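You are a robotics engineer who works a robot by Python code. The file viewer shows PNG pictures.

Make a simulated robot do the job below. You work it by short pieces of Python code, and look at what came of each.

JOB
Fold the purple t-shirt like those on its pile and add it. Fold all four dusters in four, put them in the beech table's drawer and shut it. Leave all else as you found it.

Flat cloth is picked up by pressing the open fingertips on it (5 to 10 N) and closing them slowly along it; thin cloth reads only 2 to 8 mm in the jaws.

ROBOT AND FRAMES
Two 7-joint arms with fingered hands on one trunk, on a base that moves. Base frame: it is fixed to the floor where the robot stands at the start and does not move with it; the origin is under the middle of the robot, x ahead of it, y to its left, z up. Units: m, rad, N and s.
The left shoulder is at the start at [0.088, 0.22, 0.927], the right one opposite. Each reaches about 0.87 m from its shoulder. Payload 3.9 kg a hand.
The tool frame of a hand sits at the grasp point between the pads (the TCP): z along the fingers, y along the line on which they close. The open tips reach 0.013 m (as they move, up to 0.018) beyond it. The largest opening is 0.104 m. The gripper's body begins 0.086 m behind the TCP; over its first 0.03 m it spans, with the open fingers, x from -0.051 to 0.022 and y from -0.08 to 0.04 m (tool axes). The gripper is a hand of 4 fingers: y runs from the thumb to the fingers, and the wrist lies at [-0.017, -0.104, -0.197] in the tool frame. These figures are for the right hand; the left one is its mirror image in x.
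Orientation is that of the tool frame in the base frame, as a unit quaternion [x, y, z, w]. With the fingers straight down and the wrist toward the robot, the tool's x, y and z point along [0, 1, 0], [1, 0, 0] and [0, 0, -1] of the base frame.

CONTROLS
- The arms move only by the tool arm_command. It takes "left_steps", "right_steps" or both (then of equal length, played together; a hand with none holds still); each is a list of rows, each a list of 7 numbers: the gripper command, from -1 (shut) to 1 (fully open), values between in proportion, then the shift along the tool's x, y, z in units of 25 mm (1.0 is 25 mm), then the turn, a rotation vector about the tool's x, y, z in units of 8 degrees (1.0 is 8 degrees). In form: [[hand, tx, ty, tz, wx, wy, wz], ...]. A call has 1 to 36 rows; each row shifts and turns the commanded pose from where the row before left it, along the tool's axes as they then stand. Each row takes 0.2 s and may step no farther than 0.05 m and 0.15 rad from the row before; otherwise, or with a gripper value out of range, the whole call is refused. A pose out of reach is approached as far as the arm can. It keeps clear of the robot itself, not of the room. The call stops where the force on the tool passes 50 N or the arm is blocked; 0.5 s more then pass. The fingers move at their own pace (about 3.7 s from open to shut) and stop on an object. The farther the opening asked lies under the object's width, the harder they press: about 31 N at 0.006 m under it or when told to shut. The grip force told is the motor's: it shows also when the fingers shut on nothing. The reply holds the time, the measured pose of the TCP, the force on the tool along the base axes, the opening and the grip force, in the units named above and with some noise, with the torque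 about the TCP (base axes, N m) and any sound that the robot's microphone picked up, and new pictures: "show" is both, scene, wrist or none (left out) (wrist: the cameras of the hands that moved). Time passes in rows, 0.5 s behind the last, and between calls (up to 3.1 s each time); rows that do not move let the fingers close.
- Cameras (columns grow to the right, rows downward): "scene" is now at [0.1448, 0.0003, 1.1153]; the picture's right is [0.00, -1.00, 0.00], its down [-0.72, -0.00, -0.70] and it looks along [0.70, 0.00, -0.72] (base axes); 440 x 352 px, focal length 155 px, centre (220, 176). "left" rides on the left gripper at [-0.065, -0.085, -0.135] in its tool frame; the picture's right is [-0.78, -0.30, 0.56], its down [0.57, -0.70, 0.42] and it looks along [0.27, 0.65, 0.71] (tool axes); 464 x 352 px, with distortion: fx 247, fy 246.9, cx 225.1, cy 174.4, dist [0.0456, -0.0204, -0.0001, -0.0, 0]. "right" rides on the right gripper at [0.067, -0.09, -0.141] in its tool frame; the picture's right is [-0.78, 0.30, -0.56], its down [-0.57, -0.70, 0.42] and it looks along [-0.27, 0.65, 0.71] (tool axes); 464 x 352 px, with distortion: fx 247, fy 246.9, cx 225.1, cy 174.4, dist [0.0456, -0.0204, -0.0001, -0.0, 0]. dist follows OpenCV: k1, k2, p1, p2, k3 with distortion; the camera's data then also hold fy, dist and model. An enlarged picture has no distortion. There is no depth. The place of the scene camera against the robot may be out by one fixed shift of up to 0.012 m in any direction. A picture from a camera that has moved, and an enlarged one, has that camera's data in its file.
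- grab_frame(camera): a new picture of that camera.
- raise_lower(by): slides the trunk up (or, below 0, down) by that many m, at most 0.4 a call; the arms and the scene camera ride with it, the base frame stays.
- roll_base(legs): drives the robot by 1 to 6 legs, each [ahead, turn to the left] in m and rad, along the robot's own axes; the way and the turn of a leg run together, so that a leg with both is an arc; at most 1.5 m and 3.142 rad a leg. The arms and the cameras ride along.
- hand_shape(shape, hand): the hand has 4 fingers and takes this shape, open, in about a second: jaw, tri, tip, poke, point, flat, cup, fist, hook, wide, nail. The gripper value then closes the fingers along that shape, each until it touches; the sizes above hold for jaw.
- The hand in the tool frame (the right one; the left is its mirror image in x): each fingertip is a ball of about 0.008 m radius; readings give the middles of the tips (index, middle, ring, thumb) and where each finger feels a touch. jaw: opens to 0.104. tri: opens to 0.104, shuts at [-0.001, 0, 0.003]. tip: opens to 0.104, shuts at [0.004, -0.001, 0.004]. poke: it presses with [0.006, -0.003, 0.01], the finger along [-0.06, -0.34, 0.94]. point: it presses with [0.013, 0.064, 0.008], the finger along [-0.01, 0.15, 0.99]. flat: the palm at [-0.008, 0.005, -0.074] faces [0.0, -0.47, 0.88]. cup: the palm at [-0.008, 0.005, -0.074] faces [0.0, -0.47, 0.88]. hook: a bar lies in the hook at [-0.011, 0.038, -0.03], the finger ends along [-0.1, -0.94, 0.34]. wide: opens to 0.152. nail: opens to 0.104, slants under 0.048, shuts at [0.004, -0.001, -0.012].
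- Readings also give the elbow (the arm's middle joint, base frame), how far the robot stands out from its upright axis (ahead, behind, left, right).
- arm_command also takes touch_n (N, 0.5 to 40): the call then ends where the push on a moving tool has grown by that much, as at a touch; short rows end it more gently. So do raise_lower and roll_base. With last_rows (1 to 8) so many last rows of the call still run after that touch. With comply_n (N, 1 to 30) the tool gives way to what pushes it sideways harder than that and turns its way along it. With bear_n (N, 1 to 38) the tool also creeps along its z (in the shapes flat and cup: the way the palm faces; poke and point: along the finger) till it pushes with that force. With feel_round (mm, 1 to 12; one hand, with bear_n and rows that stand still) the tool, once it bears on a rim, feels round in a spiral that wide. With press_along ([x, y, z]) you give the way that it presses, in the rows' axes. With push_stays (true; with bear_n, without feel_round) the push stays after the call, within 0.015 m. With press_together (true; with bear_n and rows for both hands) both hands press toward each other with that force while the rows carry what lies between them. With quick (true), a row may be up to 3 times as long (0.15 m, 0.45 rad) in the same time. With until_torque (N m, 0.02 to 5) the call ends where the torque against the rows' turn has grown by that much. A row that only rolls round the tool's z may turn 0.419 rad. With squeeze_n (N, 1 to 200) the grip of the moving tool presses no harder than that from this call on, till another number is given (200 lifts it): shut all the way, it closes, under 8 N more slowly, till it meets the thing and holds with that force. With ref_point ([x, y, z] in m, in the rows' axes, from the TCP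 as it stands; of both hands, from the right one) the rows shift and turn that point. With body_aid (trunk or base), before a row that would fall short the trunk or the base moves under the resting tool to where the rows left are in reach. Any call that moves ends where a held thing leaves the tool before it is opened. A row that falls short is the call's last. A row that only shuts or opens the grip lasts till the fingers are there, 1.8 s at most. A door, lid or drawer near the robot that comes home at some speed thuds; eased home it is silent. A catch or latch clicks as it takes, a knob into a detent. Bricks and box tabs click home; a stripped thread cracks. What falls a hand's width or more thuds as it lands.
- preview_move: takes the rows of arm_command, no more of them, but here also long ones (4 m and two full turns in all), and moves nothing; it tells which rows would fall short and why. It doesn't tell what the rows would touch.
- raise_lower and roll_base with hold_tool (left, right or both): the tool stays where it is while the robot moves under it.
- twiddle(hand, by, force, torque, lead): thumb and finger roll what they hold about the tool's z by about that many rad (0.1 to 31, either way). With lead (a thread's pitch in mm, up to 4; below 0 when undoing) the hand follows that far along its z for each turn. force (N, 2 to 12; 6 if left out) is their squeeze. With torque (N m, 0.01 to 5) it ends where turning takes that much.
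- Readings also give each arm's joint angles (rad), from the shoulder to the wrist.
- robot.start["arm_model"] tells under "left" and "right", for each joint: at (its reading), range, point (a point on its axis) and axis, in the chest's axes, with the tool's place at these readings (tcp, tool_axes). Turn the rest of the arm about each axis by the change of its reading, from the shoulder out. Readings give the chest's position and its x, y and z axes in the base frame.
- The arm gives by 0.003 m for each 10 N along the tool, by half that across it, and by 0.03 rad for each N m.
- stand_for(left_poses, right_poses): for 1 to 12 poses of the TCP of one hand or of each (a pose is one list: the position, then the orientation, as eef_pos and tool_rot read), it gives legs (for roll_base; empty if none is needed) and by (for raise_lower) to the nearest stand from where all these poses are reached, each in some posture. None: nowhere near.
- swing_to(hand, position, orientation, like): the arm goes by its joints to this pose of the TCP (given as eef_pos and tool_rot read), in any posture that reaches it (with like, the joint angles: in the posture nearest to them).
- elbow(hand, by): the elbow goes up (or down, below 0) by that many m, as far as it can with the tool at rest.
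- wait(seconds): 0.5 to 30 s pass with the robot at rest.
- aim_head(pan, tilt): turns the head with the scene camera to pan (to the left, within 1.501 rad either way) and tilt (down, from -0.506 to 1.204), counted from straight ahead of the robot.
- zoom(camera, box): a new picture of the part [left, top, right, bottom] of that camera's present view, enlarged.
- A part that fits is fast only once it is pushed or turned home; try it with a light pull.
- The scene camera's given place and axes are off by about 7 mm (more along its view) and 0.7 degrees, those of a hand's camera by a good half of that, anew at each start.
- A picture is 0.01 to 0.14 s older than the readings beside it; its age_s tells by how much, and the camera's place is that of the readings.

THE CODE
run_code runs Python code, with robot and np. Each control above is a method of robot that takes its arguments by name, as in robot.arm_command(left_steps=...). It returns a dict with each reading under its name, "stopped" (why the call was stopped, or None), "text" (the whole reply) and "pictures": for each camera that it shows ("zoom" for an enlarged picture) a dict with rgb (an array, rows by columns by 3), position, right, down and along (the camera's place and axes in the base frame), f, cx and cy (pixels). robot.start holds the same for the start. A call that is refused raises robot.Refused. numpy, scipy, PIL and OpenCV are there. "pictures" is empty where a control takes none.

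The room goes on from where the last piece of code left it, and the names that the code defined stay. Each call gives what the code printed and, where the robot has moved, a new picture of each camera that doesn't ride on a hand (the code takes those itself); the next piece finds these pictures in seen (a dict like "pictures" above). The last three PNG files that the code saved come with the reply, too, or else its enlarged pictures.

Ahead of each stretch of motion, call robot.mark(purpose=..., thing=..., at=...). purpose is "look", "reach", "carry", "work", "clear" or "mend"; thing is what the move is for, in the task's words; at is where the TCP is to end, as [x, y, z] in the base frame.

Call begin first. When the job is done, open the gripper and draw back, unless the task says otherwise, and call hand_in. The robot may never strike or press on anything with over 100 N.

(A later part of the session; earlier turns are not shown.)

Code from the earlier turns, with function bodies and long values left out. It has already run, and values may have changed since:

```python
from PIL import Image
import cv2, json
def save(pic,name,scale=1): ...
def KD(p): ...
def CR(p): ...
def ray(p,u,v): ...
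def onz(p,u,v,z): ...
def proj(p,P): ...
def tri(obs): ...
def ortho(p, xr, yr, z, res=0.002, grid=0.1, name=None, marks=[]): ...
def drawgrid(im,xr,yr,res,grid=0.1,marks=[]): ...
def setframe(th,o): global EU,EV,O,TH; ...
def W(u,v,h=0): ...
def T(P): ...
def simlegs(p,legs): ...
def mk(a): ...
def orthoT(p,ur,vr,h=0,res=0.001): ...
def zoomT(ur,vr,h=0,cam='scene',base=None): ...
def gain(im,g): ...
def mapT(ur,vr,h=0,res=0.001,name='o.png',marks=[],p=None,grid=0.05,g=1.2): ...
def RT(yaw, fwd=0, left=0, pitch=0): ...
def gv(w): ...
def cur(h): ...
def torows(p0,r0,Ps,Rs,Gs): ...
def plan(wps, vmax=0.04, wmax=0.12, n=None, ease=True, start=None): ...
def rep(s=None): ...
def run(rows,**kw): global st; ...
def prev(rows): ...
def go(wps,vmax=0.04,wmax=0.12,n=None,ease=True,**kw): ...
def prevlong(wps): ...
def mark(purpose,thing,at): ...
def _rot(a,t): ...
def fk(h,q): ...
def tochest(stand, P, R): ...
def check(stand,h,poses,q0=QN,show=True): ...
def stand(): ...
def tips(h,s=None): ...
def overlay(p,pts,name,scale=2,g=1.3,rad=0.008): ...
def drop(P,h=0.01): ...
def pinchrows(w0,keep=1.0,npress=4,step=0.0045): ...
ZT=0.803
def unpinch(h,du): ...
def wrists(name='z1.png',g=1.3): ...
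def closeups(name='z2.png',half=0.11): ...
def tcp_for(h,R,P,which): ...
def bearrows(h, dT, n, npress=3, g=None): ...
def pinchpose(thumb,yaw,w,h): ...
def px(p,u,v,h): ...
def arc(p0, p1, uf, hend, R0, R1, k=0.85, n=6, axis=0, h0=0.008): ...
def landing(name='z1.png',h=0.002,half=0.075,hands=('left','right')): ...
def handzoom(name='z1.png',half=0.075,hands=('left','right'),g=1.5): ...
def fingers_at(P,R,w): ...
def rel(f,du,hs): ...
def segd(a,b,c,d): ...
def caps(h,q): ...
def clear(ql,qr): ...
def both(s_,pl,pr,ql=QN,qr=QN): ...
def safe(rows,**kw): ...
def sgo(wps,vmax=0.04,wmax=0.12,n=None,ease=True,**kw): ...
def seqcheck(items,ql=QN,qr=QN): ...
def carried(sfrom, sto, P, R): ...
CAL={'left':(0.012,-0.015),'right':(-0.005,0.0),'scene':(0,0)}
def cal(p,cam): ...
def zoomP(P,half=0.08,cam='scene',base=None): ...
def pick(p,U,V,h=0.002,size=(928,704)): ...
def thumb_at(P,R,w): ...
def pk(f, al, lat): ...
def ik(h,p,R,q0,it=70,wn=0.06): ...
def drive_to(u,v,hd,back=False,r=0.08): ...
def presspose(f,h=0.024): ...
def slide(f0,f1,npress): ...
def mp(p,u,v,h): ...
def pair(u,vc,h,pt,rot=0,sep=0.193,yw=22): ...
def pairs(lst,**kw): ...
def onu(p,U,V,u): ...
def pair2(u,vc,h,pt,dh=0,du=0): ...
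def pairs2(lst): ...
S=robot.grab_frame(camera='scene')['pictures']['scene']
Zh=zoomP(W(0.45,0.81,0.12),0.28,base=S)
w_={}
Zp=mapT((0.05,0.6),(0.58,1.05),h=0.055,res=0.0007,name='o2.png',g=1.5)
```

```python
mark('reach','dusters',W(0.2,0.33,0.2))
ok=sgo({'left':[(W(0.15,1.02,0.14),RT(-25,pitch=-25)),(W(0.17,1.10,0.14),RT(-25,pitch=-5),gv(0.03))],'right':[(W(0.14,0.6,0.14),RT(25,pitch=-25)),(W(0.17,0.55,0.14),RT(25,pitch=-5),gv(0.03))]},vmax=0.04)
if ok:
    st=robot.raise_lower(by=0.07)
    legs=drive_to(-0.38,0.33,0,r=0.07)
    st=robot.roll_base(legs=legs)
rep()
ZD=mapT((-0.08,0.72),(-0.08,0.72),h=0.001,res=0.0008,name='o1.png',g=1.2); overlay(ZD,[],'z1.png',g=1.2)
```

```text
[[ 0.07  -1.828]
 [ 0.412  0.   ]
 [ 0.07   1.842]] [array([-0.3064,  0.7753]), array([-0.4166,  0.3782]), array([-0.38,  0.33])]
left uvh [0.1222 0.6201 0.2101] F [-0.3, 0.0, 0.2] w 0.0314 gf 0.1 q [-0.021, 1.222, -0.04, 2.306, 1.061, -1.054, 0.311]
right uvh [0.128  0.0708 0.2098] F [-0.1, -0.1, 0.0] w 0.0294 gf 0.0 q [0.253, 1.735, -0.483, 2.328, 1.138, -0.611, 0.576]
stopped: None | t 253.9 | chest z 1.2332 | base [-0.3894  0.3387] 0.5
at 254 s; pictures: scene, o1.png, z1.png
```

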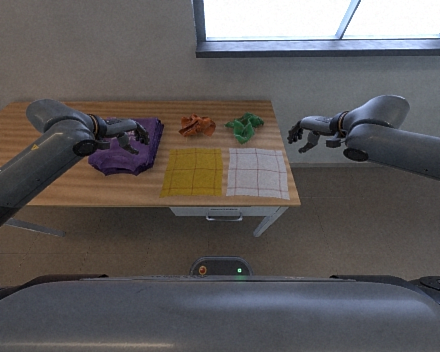

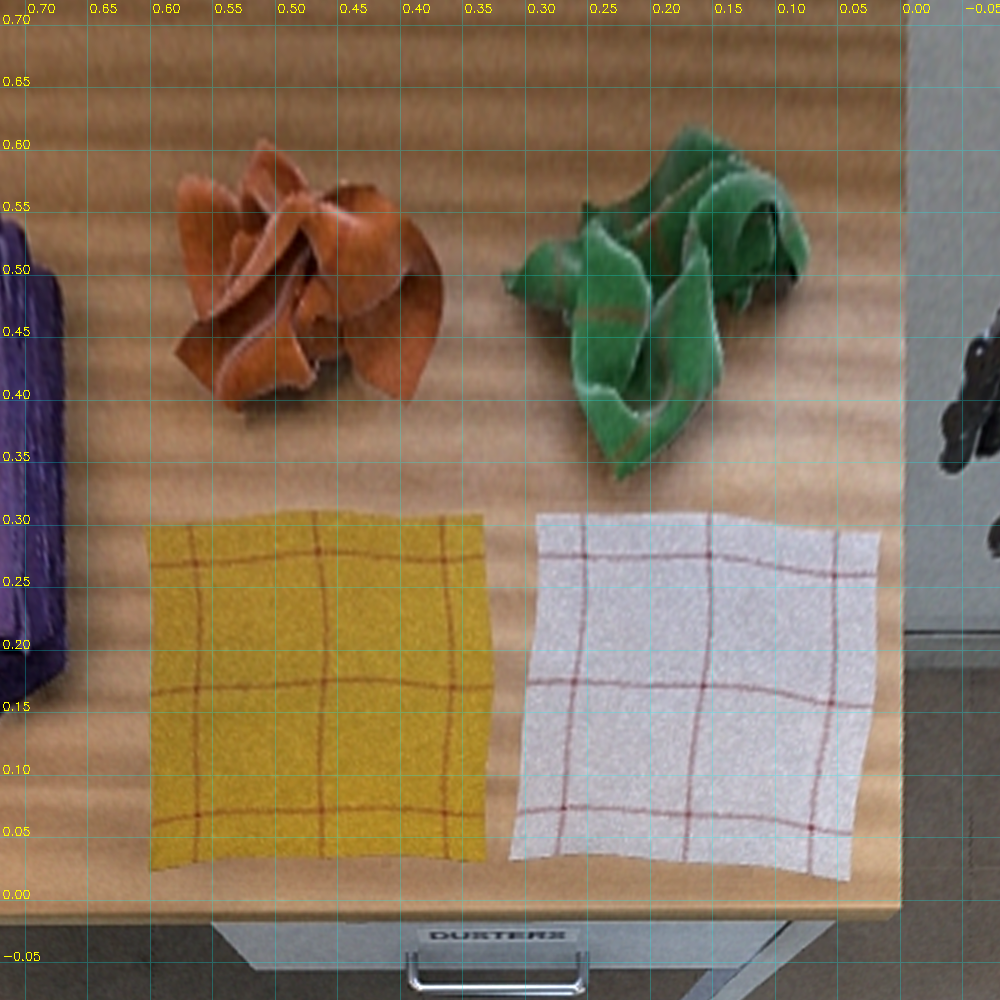

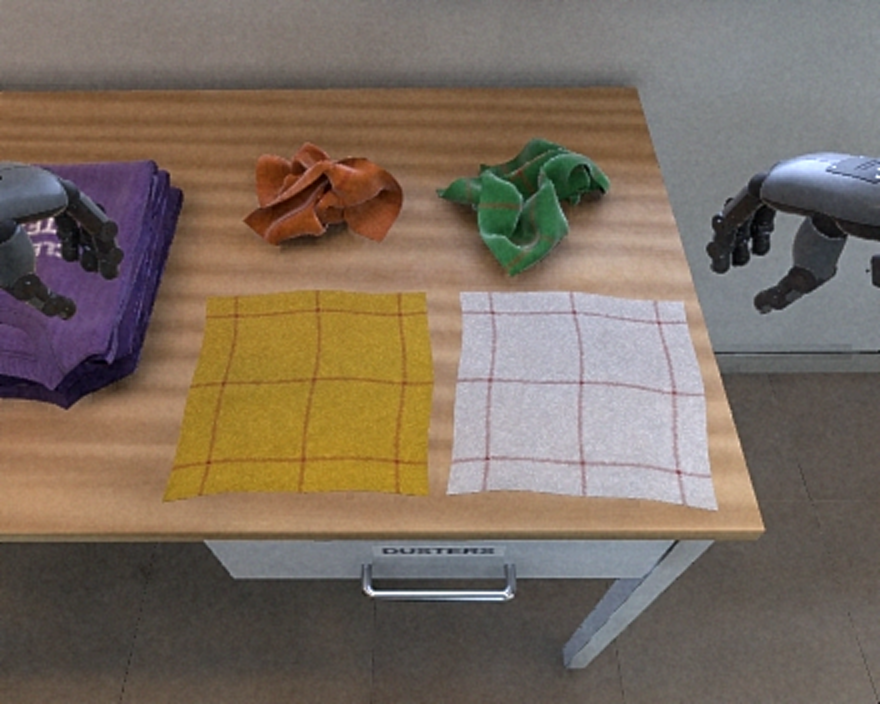

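```python
w0=0.032
def edgepinch(F,yaw,w,h,pitch=-1.5):
    # TCP pose that sets the middle of index and middle finger on F=(u,v)
    d=np.array([np.cos(np.radians(yaw)),np.sin(np.radians(yaw))]); c=np.array(F)-d*(w/2+0.008)
    return W(c[0],c[1],h),RT(yaw,pitch=pitch)
PL,RL=edgepinch((0.293,0.581),0,w0,0.035); PR,RR=edgepinch((0.300,0.356),0,w0,0.035)
mark('reach','yellow duster',PL)
ok=sgo({'left':[(PL+[-0.03,0.005,0.07],RT(-5),gv(w0)),(PL,RL)],'right':[(PR+[-0.04,-0.05,0.08],RT(8),gv(w0)),(PR,RR)]},vmax=0.045); rep()
LP=landing(h=0.001)
```

```text
left uvh [0.2687 0.5809 0.0349] F [-0.2, 0.1, 0.1] w 0.033 gf 0.1 q [0.463, 0.709, -0.651, 1.55, 0.414, -0.988, 0.737]
right uvh [0.2752 0.3567 0.0359] F [-0.3, -0.6, 0.2] w 0.0317 gf 0.2 q [0.881, 0.326, -1.141, 1.264, 0.307, -1.119, 1.236]
stopped: None | t 256.5 | chest z 1.2333 | base [-0.3894  0.3387] 0.5
   left joints allow a turn about the tool's z of : [1.571, -0.873]
   right joints allow a turn about the tool's z of : [1.047, -1.571]
at 257 s; pictures: scene, z1.png
```

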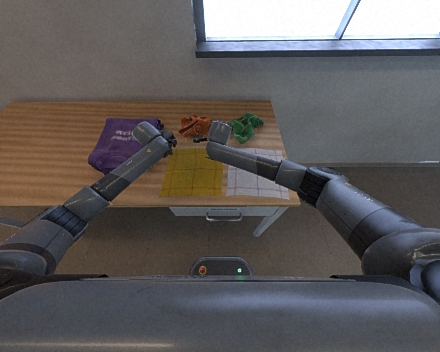

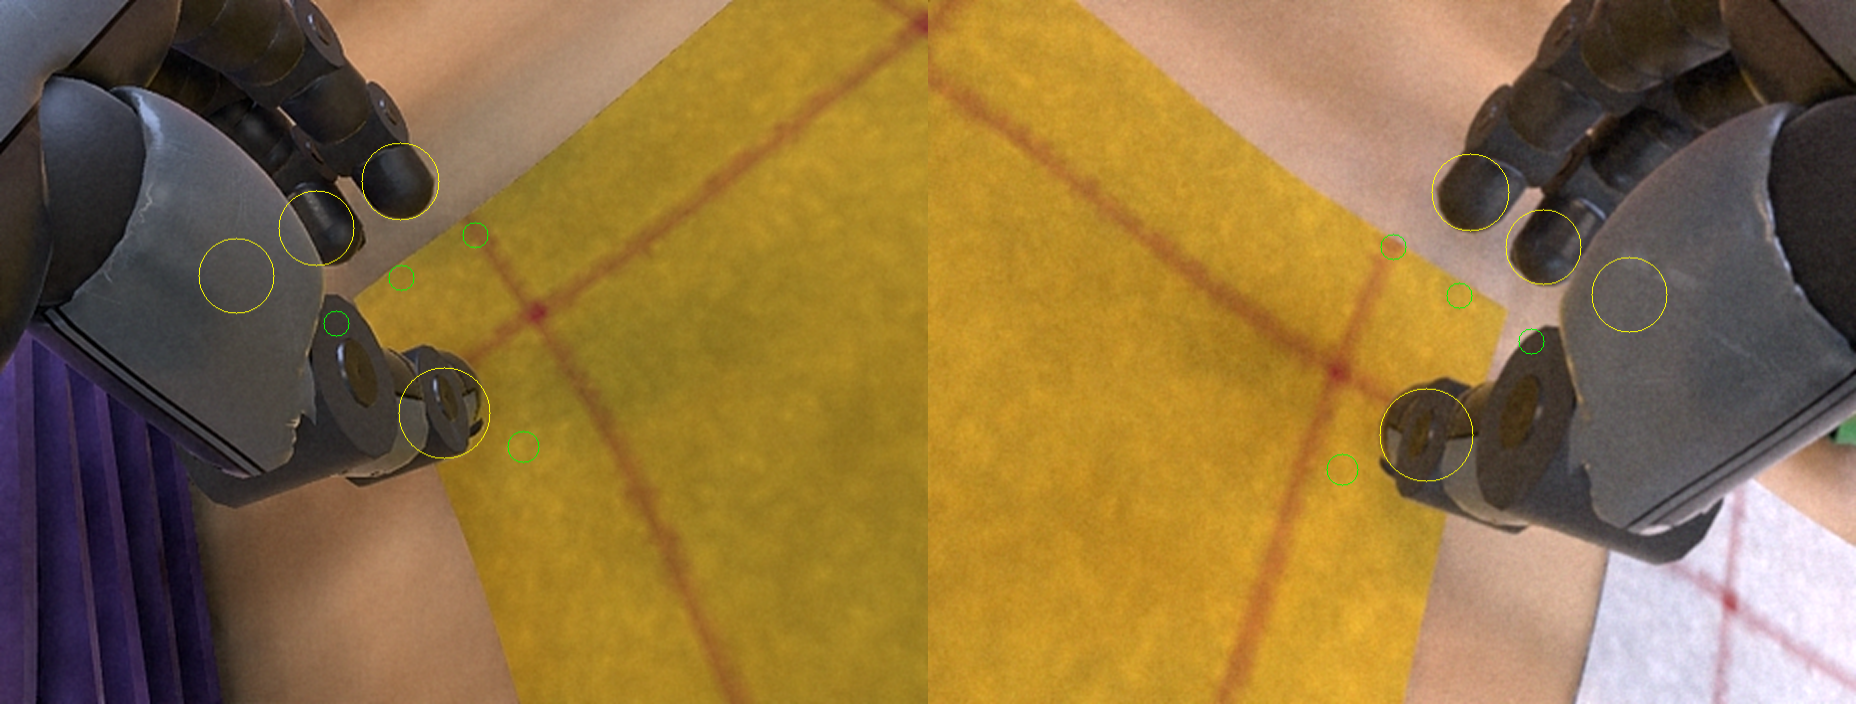

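```python
rep()
```

```text
left uvh [0.2687 0.5809 0.0349] F [-0.2, 0.1, 0.1] w 0.033 gf 0.1 q [0.463, 0.709, -0.651, 1.55, 0.414, -0.988, 0.737]
right uvh [0.2752 0.3567 0.0359] F [-0.3, -0.6, 0.2] w 0.0317 gf 0.2 q [0.881, 0.326, -1.141, 1.264, 0.307, -1.119, 1.236]
stopped: None | t 256.5 | chest z 1.2333 | base [-0.3894  0.3387] 0.5
   left joints allow a turn about the tool's z of : [1.571, -0.873]
   right joints allow a turn about the tool's z of : [1.047, -1.571]
at 257 s; pictures: none, as the robot has not moved
```

```python
p=mapT((-0.1,0.75),(-0.05,0.7),name='o.png')
ps=landing('z1.png')
for h in ('left','right'): print(h,[T(x) for x in tips(h)])
s=robot.grab_frame(camera='scene'); Image.fromarray(cv2.resize(s['pictures']['scene']['rgb'],None,fx=2.5,fy=2.5,interpolation=cv2.INTER_CUBIC)).save('s.png')
```

```text
left [array([0.2918, 0.5717, 0.0316]), array([0.2931, 0.5923, 0.0332]), array([0.2925, 0.6122, 0.0362]), array([0.245 , 0.5803, 0.0304])]
right [array([0.2995, 0.3655, 0.0322]), array([0.2985, 0.3462, 0.0327]), array([0.299 , 0.3249, 0.0357]), array([0.2501, 0.3566, 0.0321])]
at 257 s; pictures: o.png, z1.png, s.png
```

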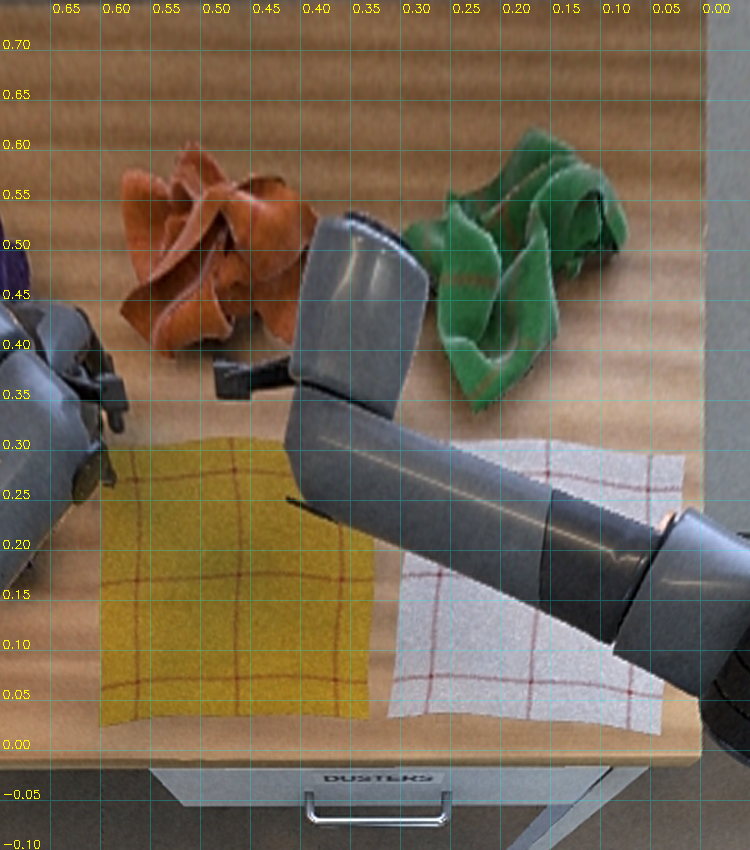

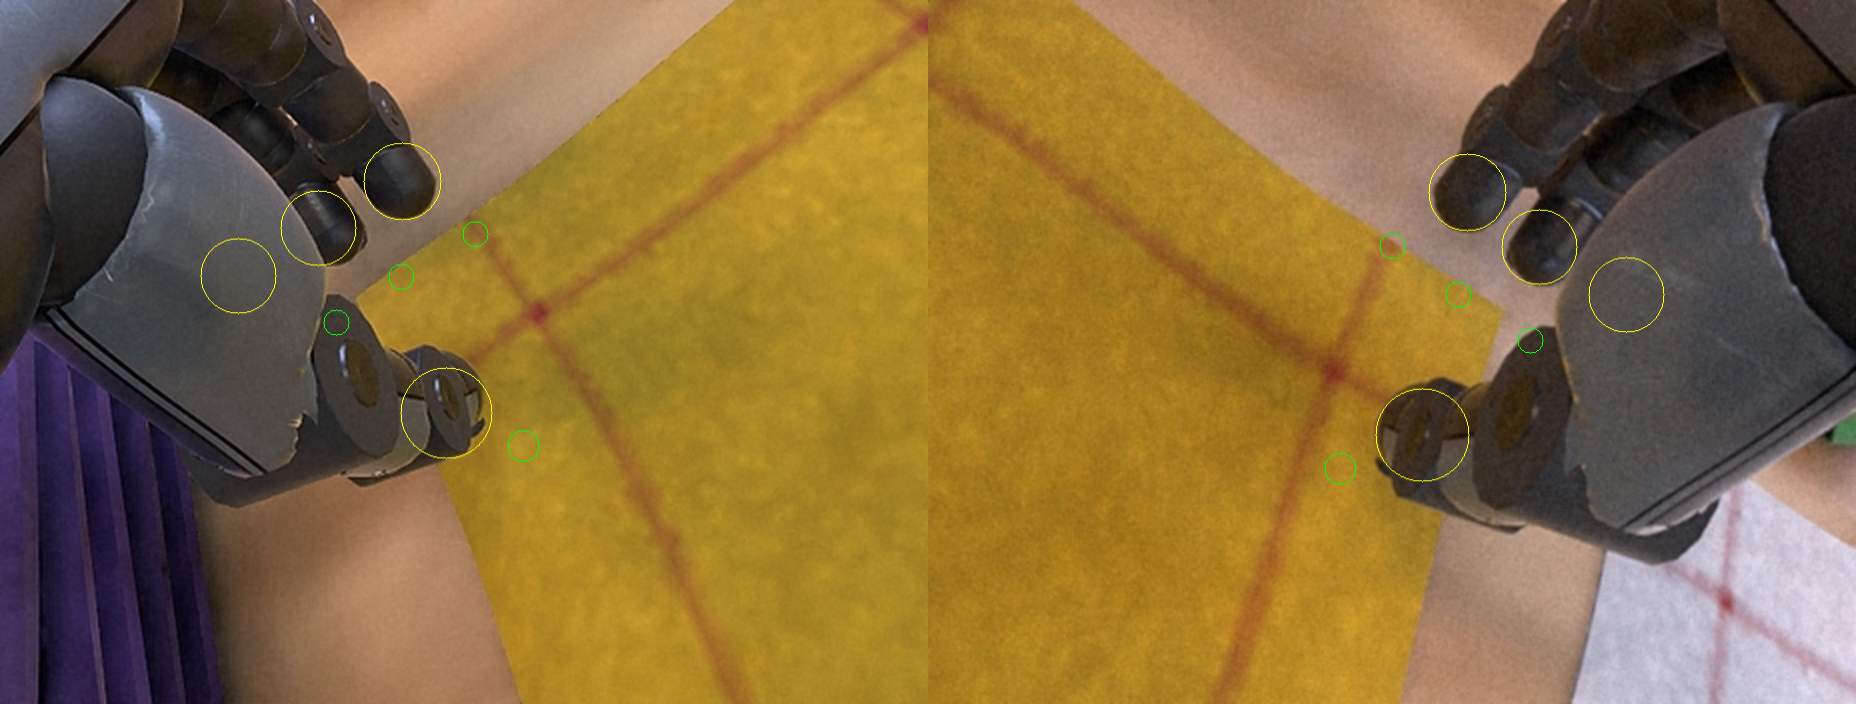

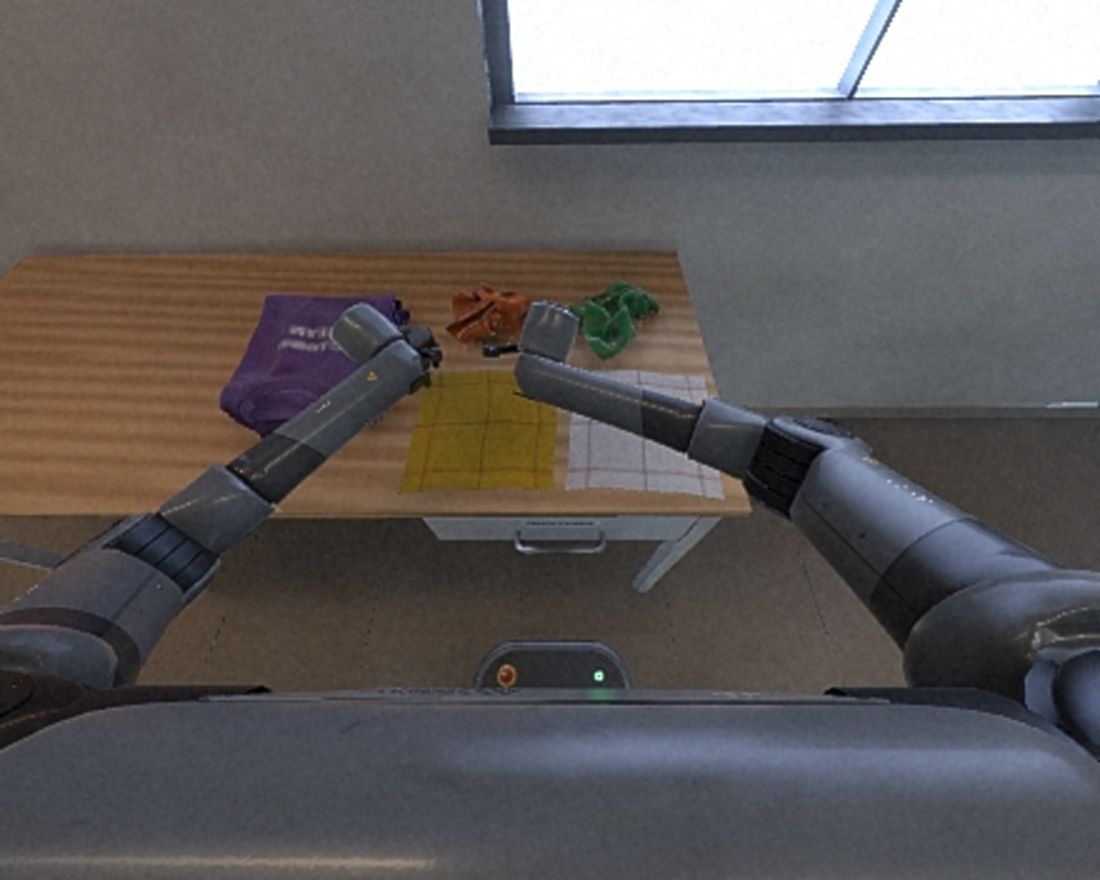

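```python
PL=W(0.2657,0.5809,0.0165); PR=W(0.2702,0.3567,0.0165)
mark('reach','yellow duster',PL)
sgo({'left':[(PL,RL,gv(w0))],'right':[(PR,RR,gv(w0))]},vmax=0.012,n=3)
rep()
run({'left':pinchrows(w0,keep=-1,step=0.004),'right':pinchrows(w0,keep=-1,step=0.004)},bear_n=7,squeeze_n=16)
rep()
ps=landing('z1.png')
```

```text
left uvh [0.2656 0.5818 0.0168] F [-0.1, 0.2, 0.2] w 0.033 gf 0.0 q [0.447, 0.691, -0.667, 1.52, 0.379, -0.955, 0.744]
right uvh [0.2705 0.3569 0.0161] F [0.0, -0.8, 0.5] w 0.0317 gf 0.1 q [0.857, 0.312, -1.157, 1.234, 0.278, -1.084, 1.253]
stopped: None | t 257.6 | chest z 1.2333 | base [-0.3894  0.3387] 0.5
   left joints allow a turn about the tool's z of : [1.571, -0.873]
   right joints allow a turn about the tool's z of : [1.047, -1.571]
left uvh [0.2532 0.5801 0.0139] F [1.4, -0.6, 8.1] w 0.0048 gf 16.1 q [0.403, 0.698, -0.658, 1.56, 0.347, -0.946, 0.761]
right uvh [0.2571 0.3574 0.0127] F [2.2, 0.3, 7.8] w 0.0074 gf 15.8 q [0.822, 0.326, -1.161, 1.281, 0.239, -1.098, 1.276]
stopped: None | t 260.9 | chest z 1.2333 | base [-0.3894  0.3387] 0.5
   right_mean force : [2.14, 0.4, 7.69]
   right joints allow a turn about the tool's z of : [1.047, -1.571]
   left joints allow a turn about the tool's z of : [1.745, -0.873]
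   left_mean force : [1.65, -0.65, 8.51]
at 261 s; pictures: scene, z1.png
```

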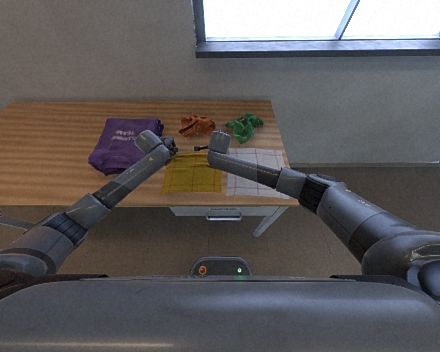

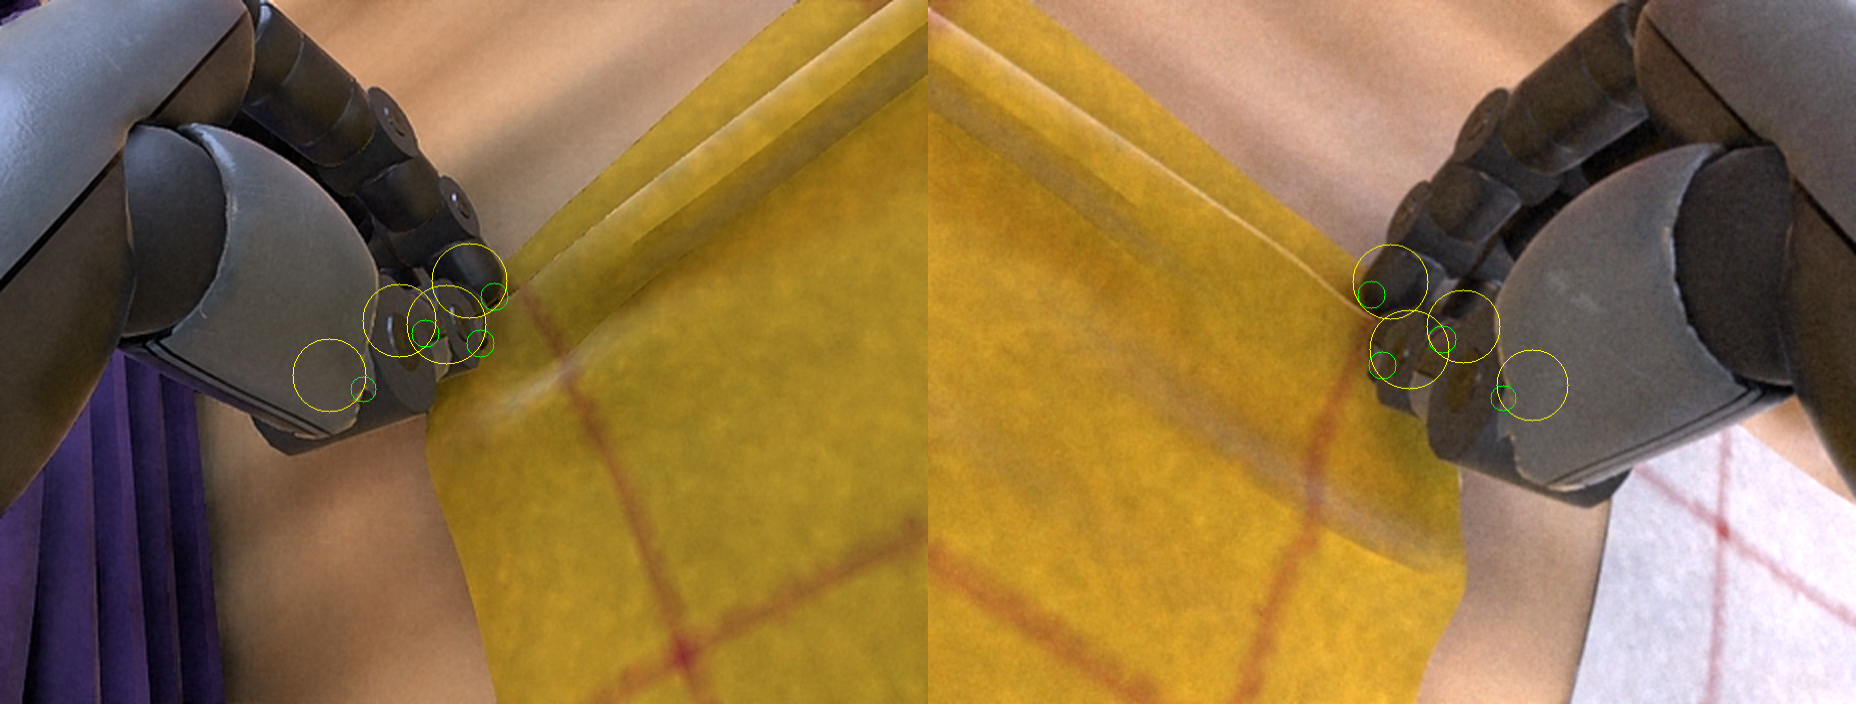

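```python
pl=T(cur('left')[0]); pr=T(cur('right')[0])
R1=RT(0,pitch=-30)
wl=arc(pl,(0.074,0.577),0.1615,0.024,RL,R1,k=0.85,n=6)
wr=arc(pr,(0.085,0.355),0.1695,0.024,RR,R1,k=0.85,n=6)
for a,b in zip(wl,wr): print(T(a[0]),T(b[0]))
mark('work','yellow duster',wl[-1][0])
sgo({'left':wl,'right':wr},vmax=0.022)
rep()
p=mapT((-0.1,0.45),(0.2,0.75),name='o.png',res=0.0007)
wrists()
```

```text
[0.2396 0.5796 0.052 ] [0.2446 0.357  0.0494]
[0.2083 0.5791 0.0758] [0.2151 0.3566 0.0726]
[0.1668 0.5785 0.0847] [0.1753 0.3562 0.0817]
[0.1245 0.578  0.0793] [0.1345 0.3558 0.0769]
[0.091  0.5775 0.059 ] [0.1019 0.3554 0.0576]
[0.074 0.577 0.024] [0.085 0.355 0.024]
left uvh [0.2195 0.5811 0.0638] F [-0.3, -0.2, -0.2] w 0.0035 gf 16.1 q [0.237, 0.789, -0.574, 1.852, 0.218, -0.974, 0.841]
right uvh [0.2265 0.3558 0.0605] F [0.1, -0.4, 0.4] w 0.0 gf 3.0 q [0.745, 0.428, -1.148, 1.576, 0.065, -1.243, 1.358]
stopped: stopped in row 5 (right hand): the held thing left the tool; the commanded pose is now the measured one | t 262.5 | chest z 1.2333 | base [-0.3894  0.3387] 0.5
   stopped in row 5 (right hand) : the held thing left the tool; the commanded pose is now the measured one
   left joints allow a turn about the tool's z of : [3.84, -0.873]
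   right joints allow a turn about the tool's z of : [1.047, -2.443]
at 265 s; pictures: scene, o.png, z1.png
```

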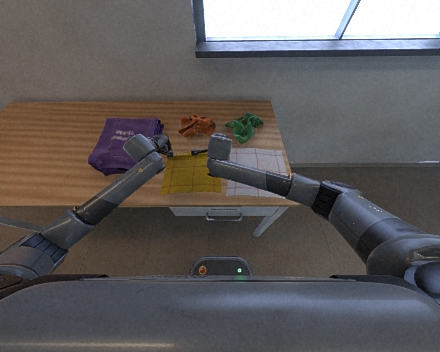

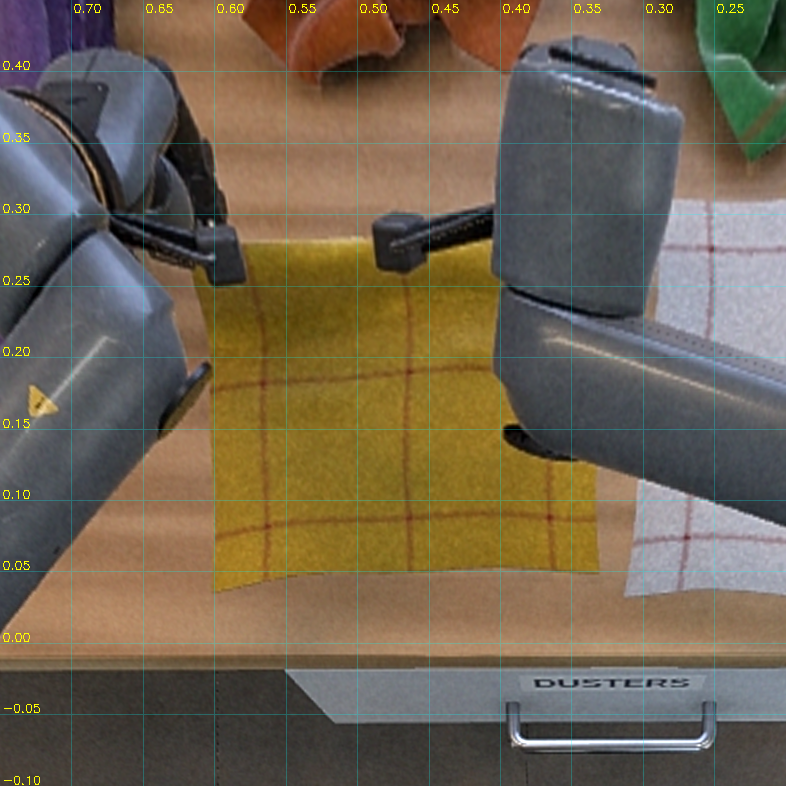

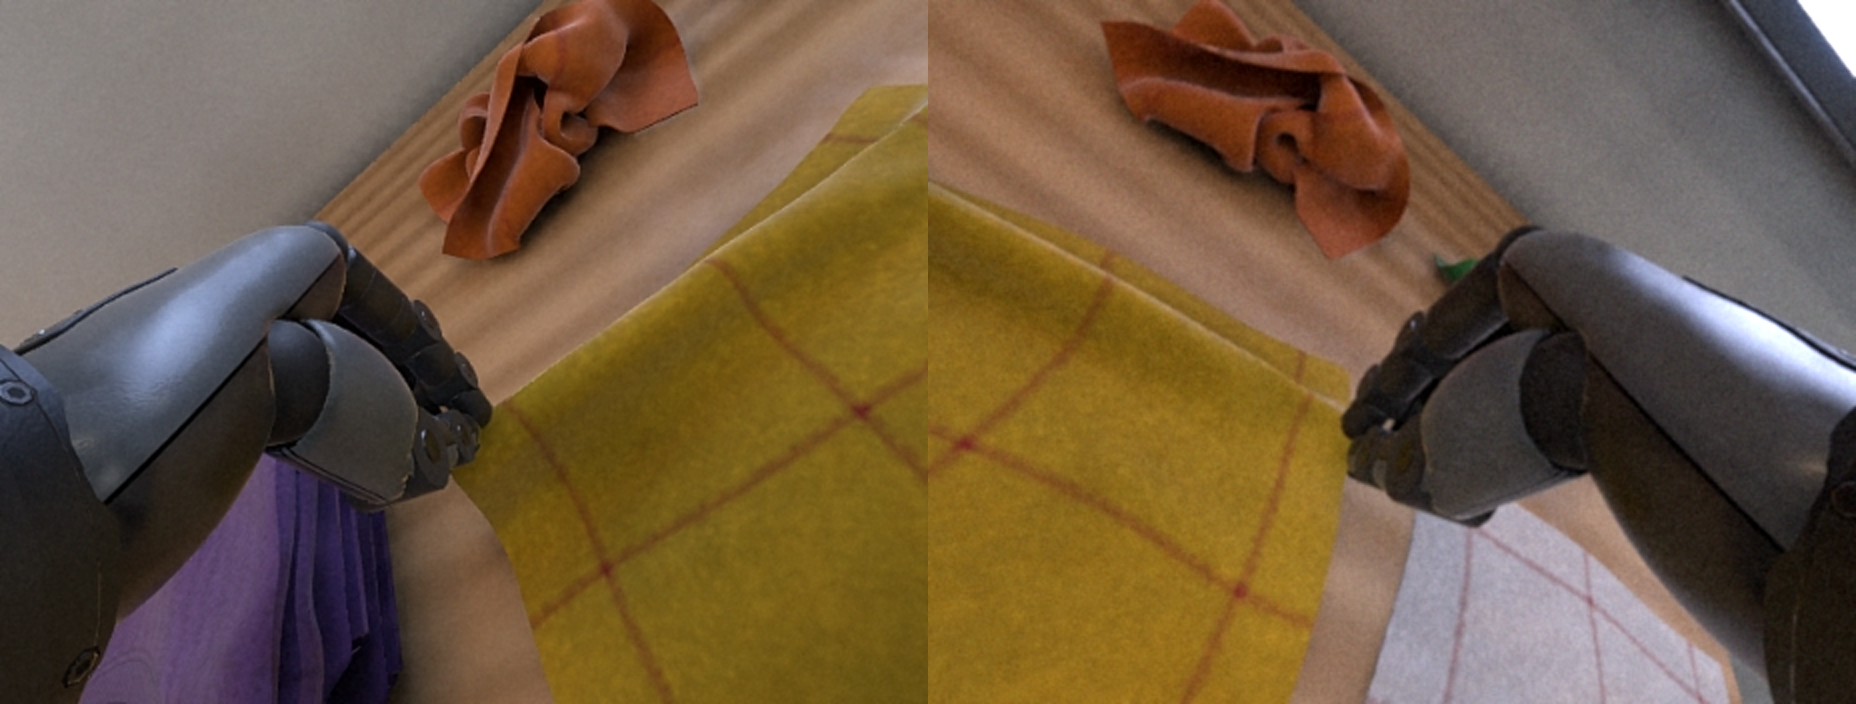

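```python
pa=zoomP(W(0.25,0.36,0.01),0.09,cam='right'); pb=zoomP(W(0.25,0.36,0.01),0.09,cam='left')
ima=overlay(pa,[],None,g=1.5); imb=overlay(pb,[],None,g=1.5)
print(ima.shape,imb.shape)
Image.fromarray(np.hstack([cv2.resize(imb,(928,704)),cv2.resize(ima,(928,704))])).save('z1.png')
```

```text
(708, 928, 3) (708, 928, 3)
at 265 s; pictures: z1.png
```

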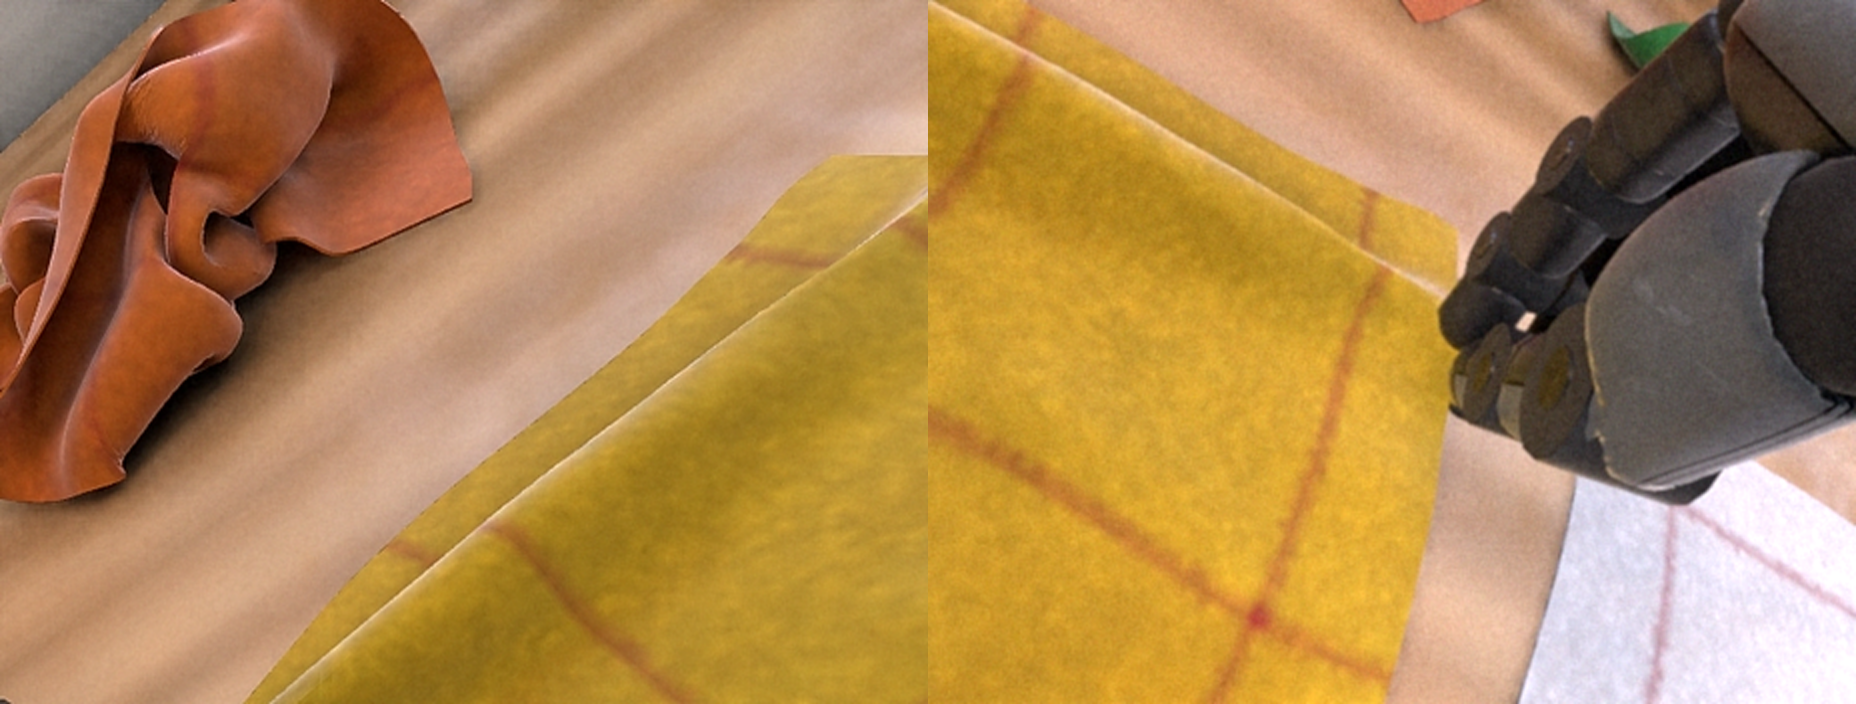

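```python
def tri2(pl,a,pr,b,size=(928,704)):
    f=lambda p,x:(p,x[0]*p['rgb'].shape[1]/size[0],x[1]*p['rgb'].shape[0]/size[1])
    X,e=tri([f(pl,a),f(pr,b)]); return T(X),e
print('line end',tri2(pb,(737,254),pa,(442,190)))
print('ridge',tri2(pb,(900,217),pa,(455,268)))
print('mid line end',tri2(pb,(390,545),pa,(103,7)))
print('mid ridge',tri2(pb,(490,526),pa,(97,57)))
print('corner',tri2(pb,(832,156),pa,(527,228)))
print(pick(pa,1258-928,617),pick(pa,1388-928,700),pick(pa,1447-928,420), pick(pa,1575-928,485),pick(pa,1520-928,700))
```

```text
line end (array([ 0.3434,  0.3721, -0.0371]), [0.0007, 0.0007])
ridge (array([ 0.3071,  0.3595, -0.0246]), [0.0011, 0.0011])
mid line end (array([ 0.3131,  0.4874, -0.0239]), [0.0, 0.0])
mid ridge (array([ 0.2784,  0.4726, -0.0022]), [0.0008, 0.0008])
corner (array([ 0.3595,  0.3342, -0.043 ]), [0.0005, 0.0005])
[0.1847 0.3624 0.002 ] [0.1819 0.3292 0.002 ] [0.2494 0.3349 0.002 ] [0.2537 0.2911 0.002 ] [0.1946 0.2966 0.002 ]
at 265 s; pictures: none, as the robot has not moved
```

```python
print(CAL)
print('line end',pick(pb,737,254),pick(pa,442,190))
print('corner',pick(pb,832,156),pick(pa,527,228))
print('orange corner',pick(pb,470,200),pick(pa,490,22),tri2(pb,(470,200),pa,(490,22)))
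print(T(pb['position']),T(pa['position']),pb['f'],pb['cx'],pb['cy'],pa['f'],pa['cx'],pa['cy'],pb['rgb'].shape)
l_=cal(robot.grab_frame(camera='left')['pictures']['left'],'left'); r_=cal(robot.grab_frame(camera='right')['pictures']['right'],'right')
ims=[drawgrid(gain(orthoT(q,(0.0,0.45),(0.25,0.65),0.002,0.0007),1.3),(0.0,0.45),(0.25,0.65),0.0007,0.05,[]) for q in (l_,r_)]
Image.fromarray(np.hstack(ims)).save('o.png')
```

```text
{'left': (0.012, -0.015), 'right': (-0.005, 0.0), 'scene': (0, 0)}
line end [0.3017 0.3983 0.002 ] [0.3041 0.3808 0.002 ]
corner [0.3099 0.371  0.002 ] [0.3118 0.3515 0.002 ]
orange corner [0.3821 0.4125 0.002 ] [0.3905 0.3927 0.002 ] (array([ 0.4502,  0.3861, -0.0408]), [0.0026, 0.0026])
[0.113  0.5183 0.1834] [0.1141 0.4226 0.1859] 497.1 -8.5 343.2 448.9 289.5 93.1 (354, 464, 3)
at 265 s; pictures: o.png
```

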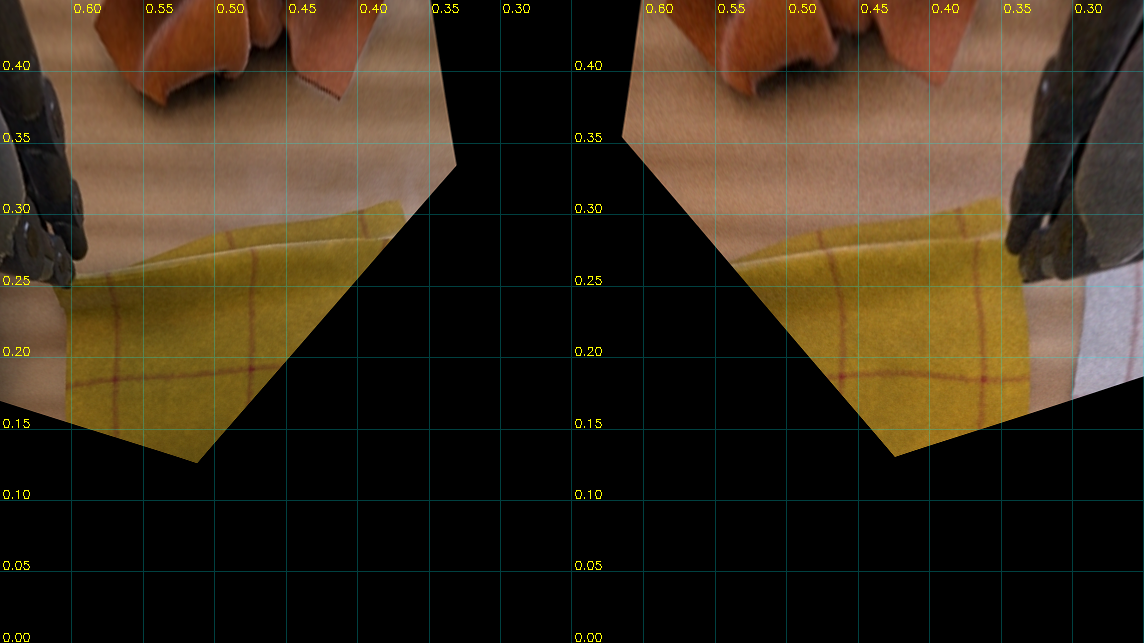

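```python
w1=0.042
P,R=edgepinch((0.297,0.368),4,w1,0.042)
mark('mend','yellow duster',P)
sgo({'right':[(W(0.245,0.362,0.06),RT(2,pitch=-5),gv(0.03)),(P,R,gv(w1))]},vmax=0.015)
rep()
ps=landing('z1.png')
print([T(x) for x in tips('right')])
```

```text
left uvh [0.2189 0.5808 0.0641] F [-0.1, -0.2, 0.1] w 0.0 gf 3.2 q [0.237, 0.789, -0.574, 1.852, 0.22, -0.974, 0.841]
right uvh [0.2672 0.3661 0.042 ] F [-0.4, 0.0, 0.5] w 0.0413 gf 0.2 q [0.86, 0.33, -1.114, 1.309, 0.307, -1.117, 1.164]
stopped: None | t 267.2 | chest z 1.2333 | base [-0.3894  0.3387] 0.5
   right joints allow a turn about the tool's z of : [1.047, -1.571]
[array([0.2948, 0.3767, 0.0384]), array([0.2976, 0.358 , 0.0389]), array([0.2976, 0.3356, 0.042 ]), array([0.2371, 0.3642, 0.0387])]
at 269 s; pictures: scene, z1.png
```

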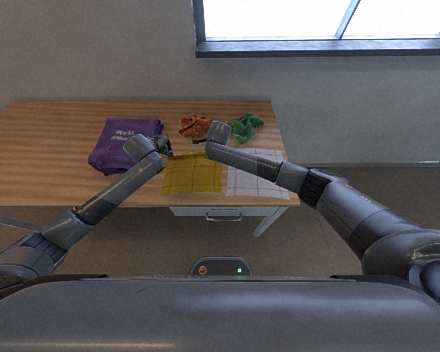

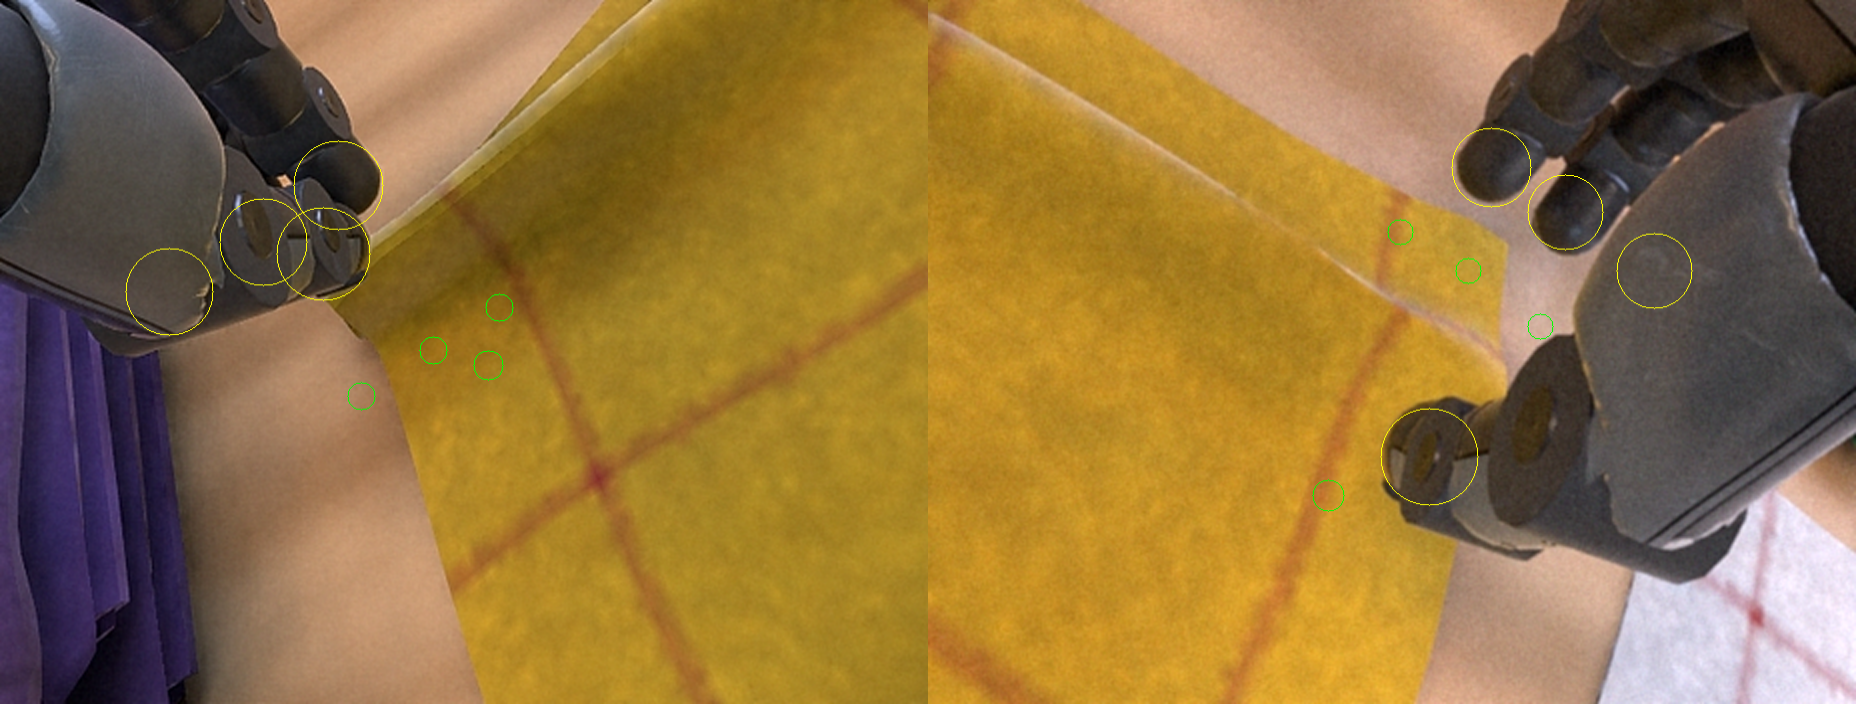

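```python
p=mapT((-0.02,0.38),(0.3,0.68),name='o.png',res=0.0005)
l_=cal(robot.grab_frame(camera='left')['pictures']['left'],'left'); r_=cal(robot.grab_frame(camera='right')['pictures']['right'],'right')
ims=[drawgrid(gain(orthoT(q,(0.15,0.38),(0.28,0.68),0.002,0.0005),1.3),(0.15,0.38),(0.28,0.68),0.0005,0.05,[]) for q in (l_,r_)]
Image.fromarray(np.hstack(ims)).save('z2.png')
wrists()
```

```text
at 271 s; pictures: o.png, z2.png, z1.png
```

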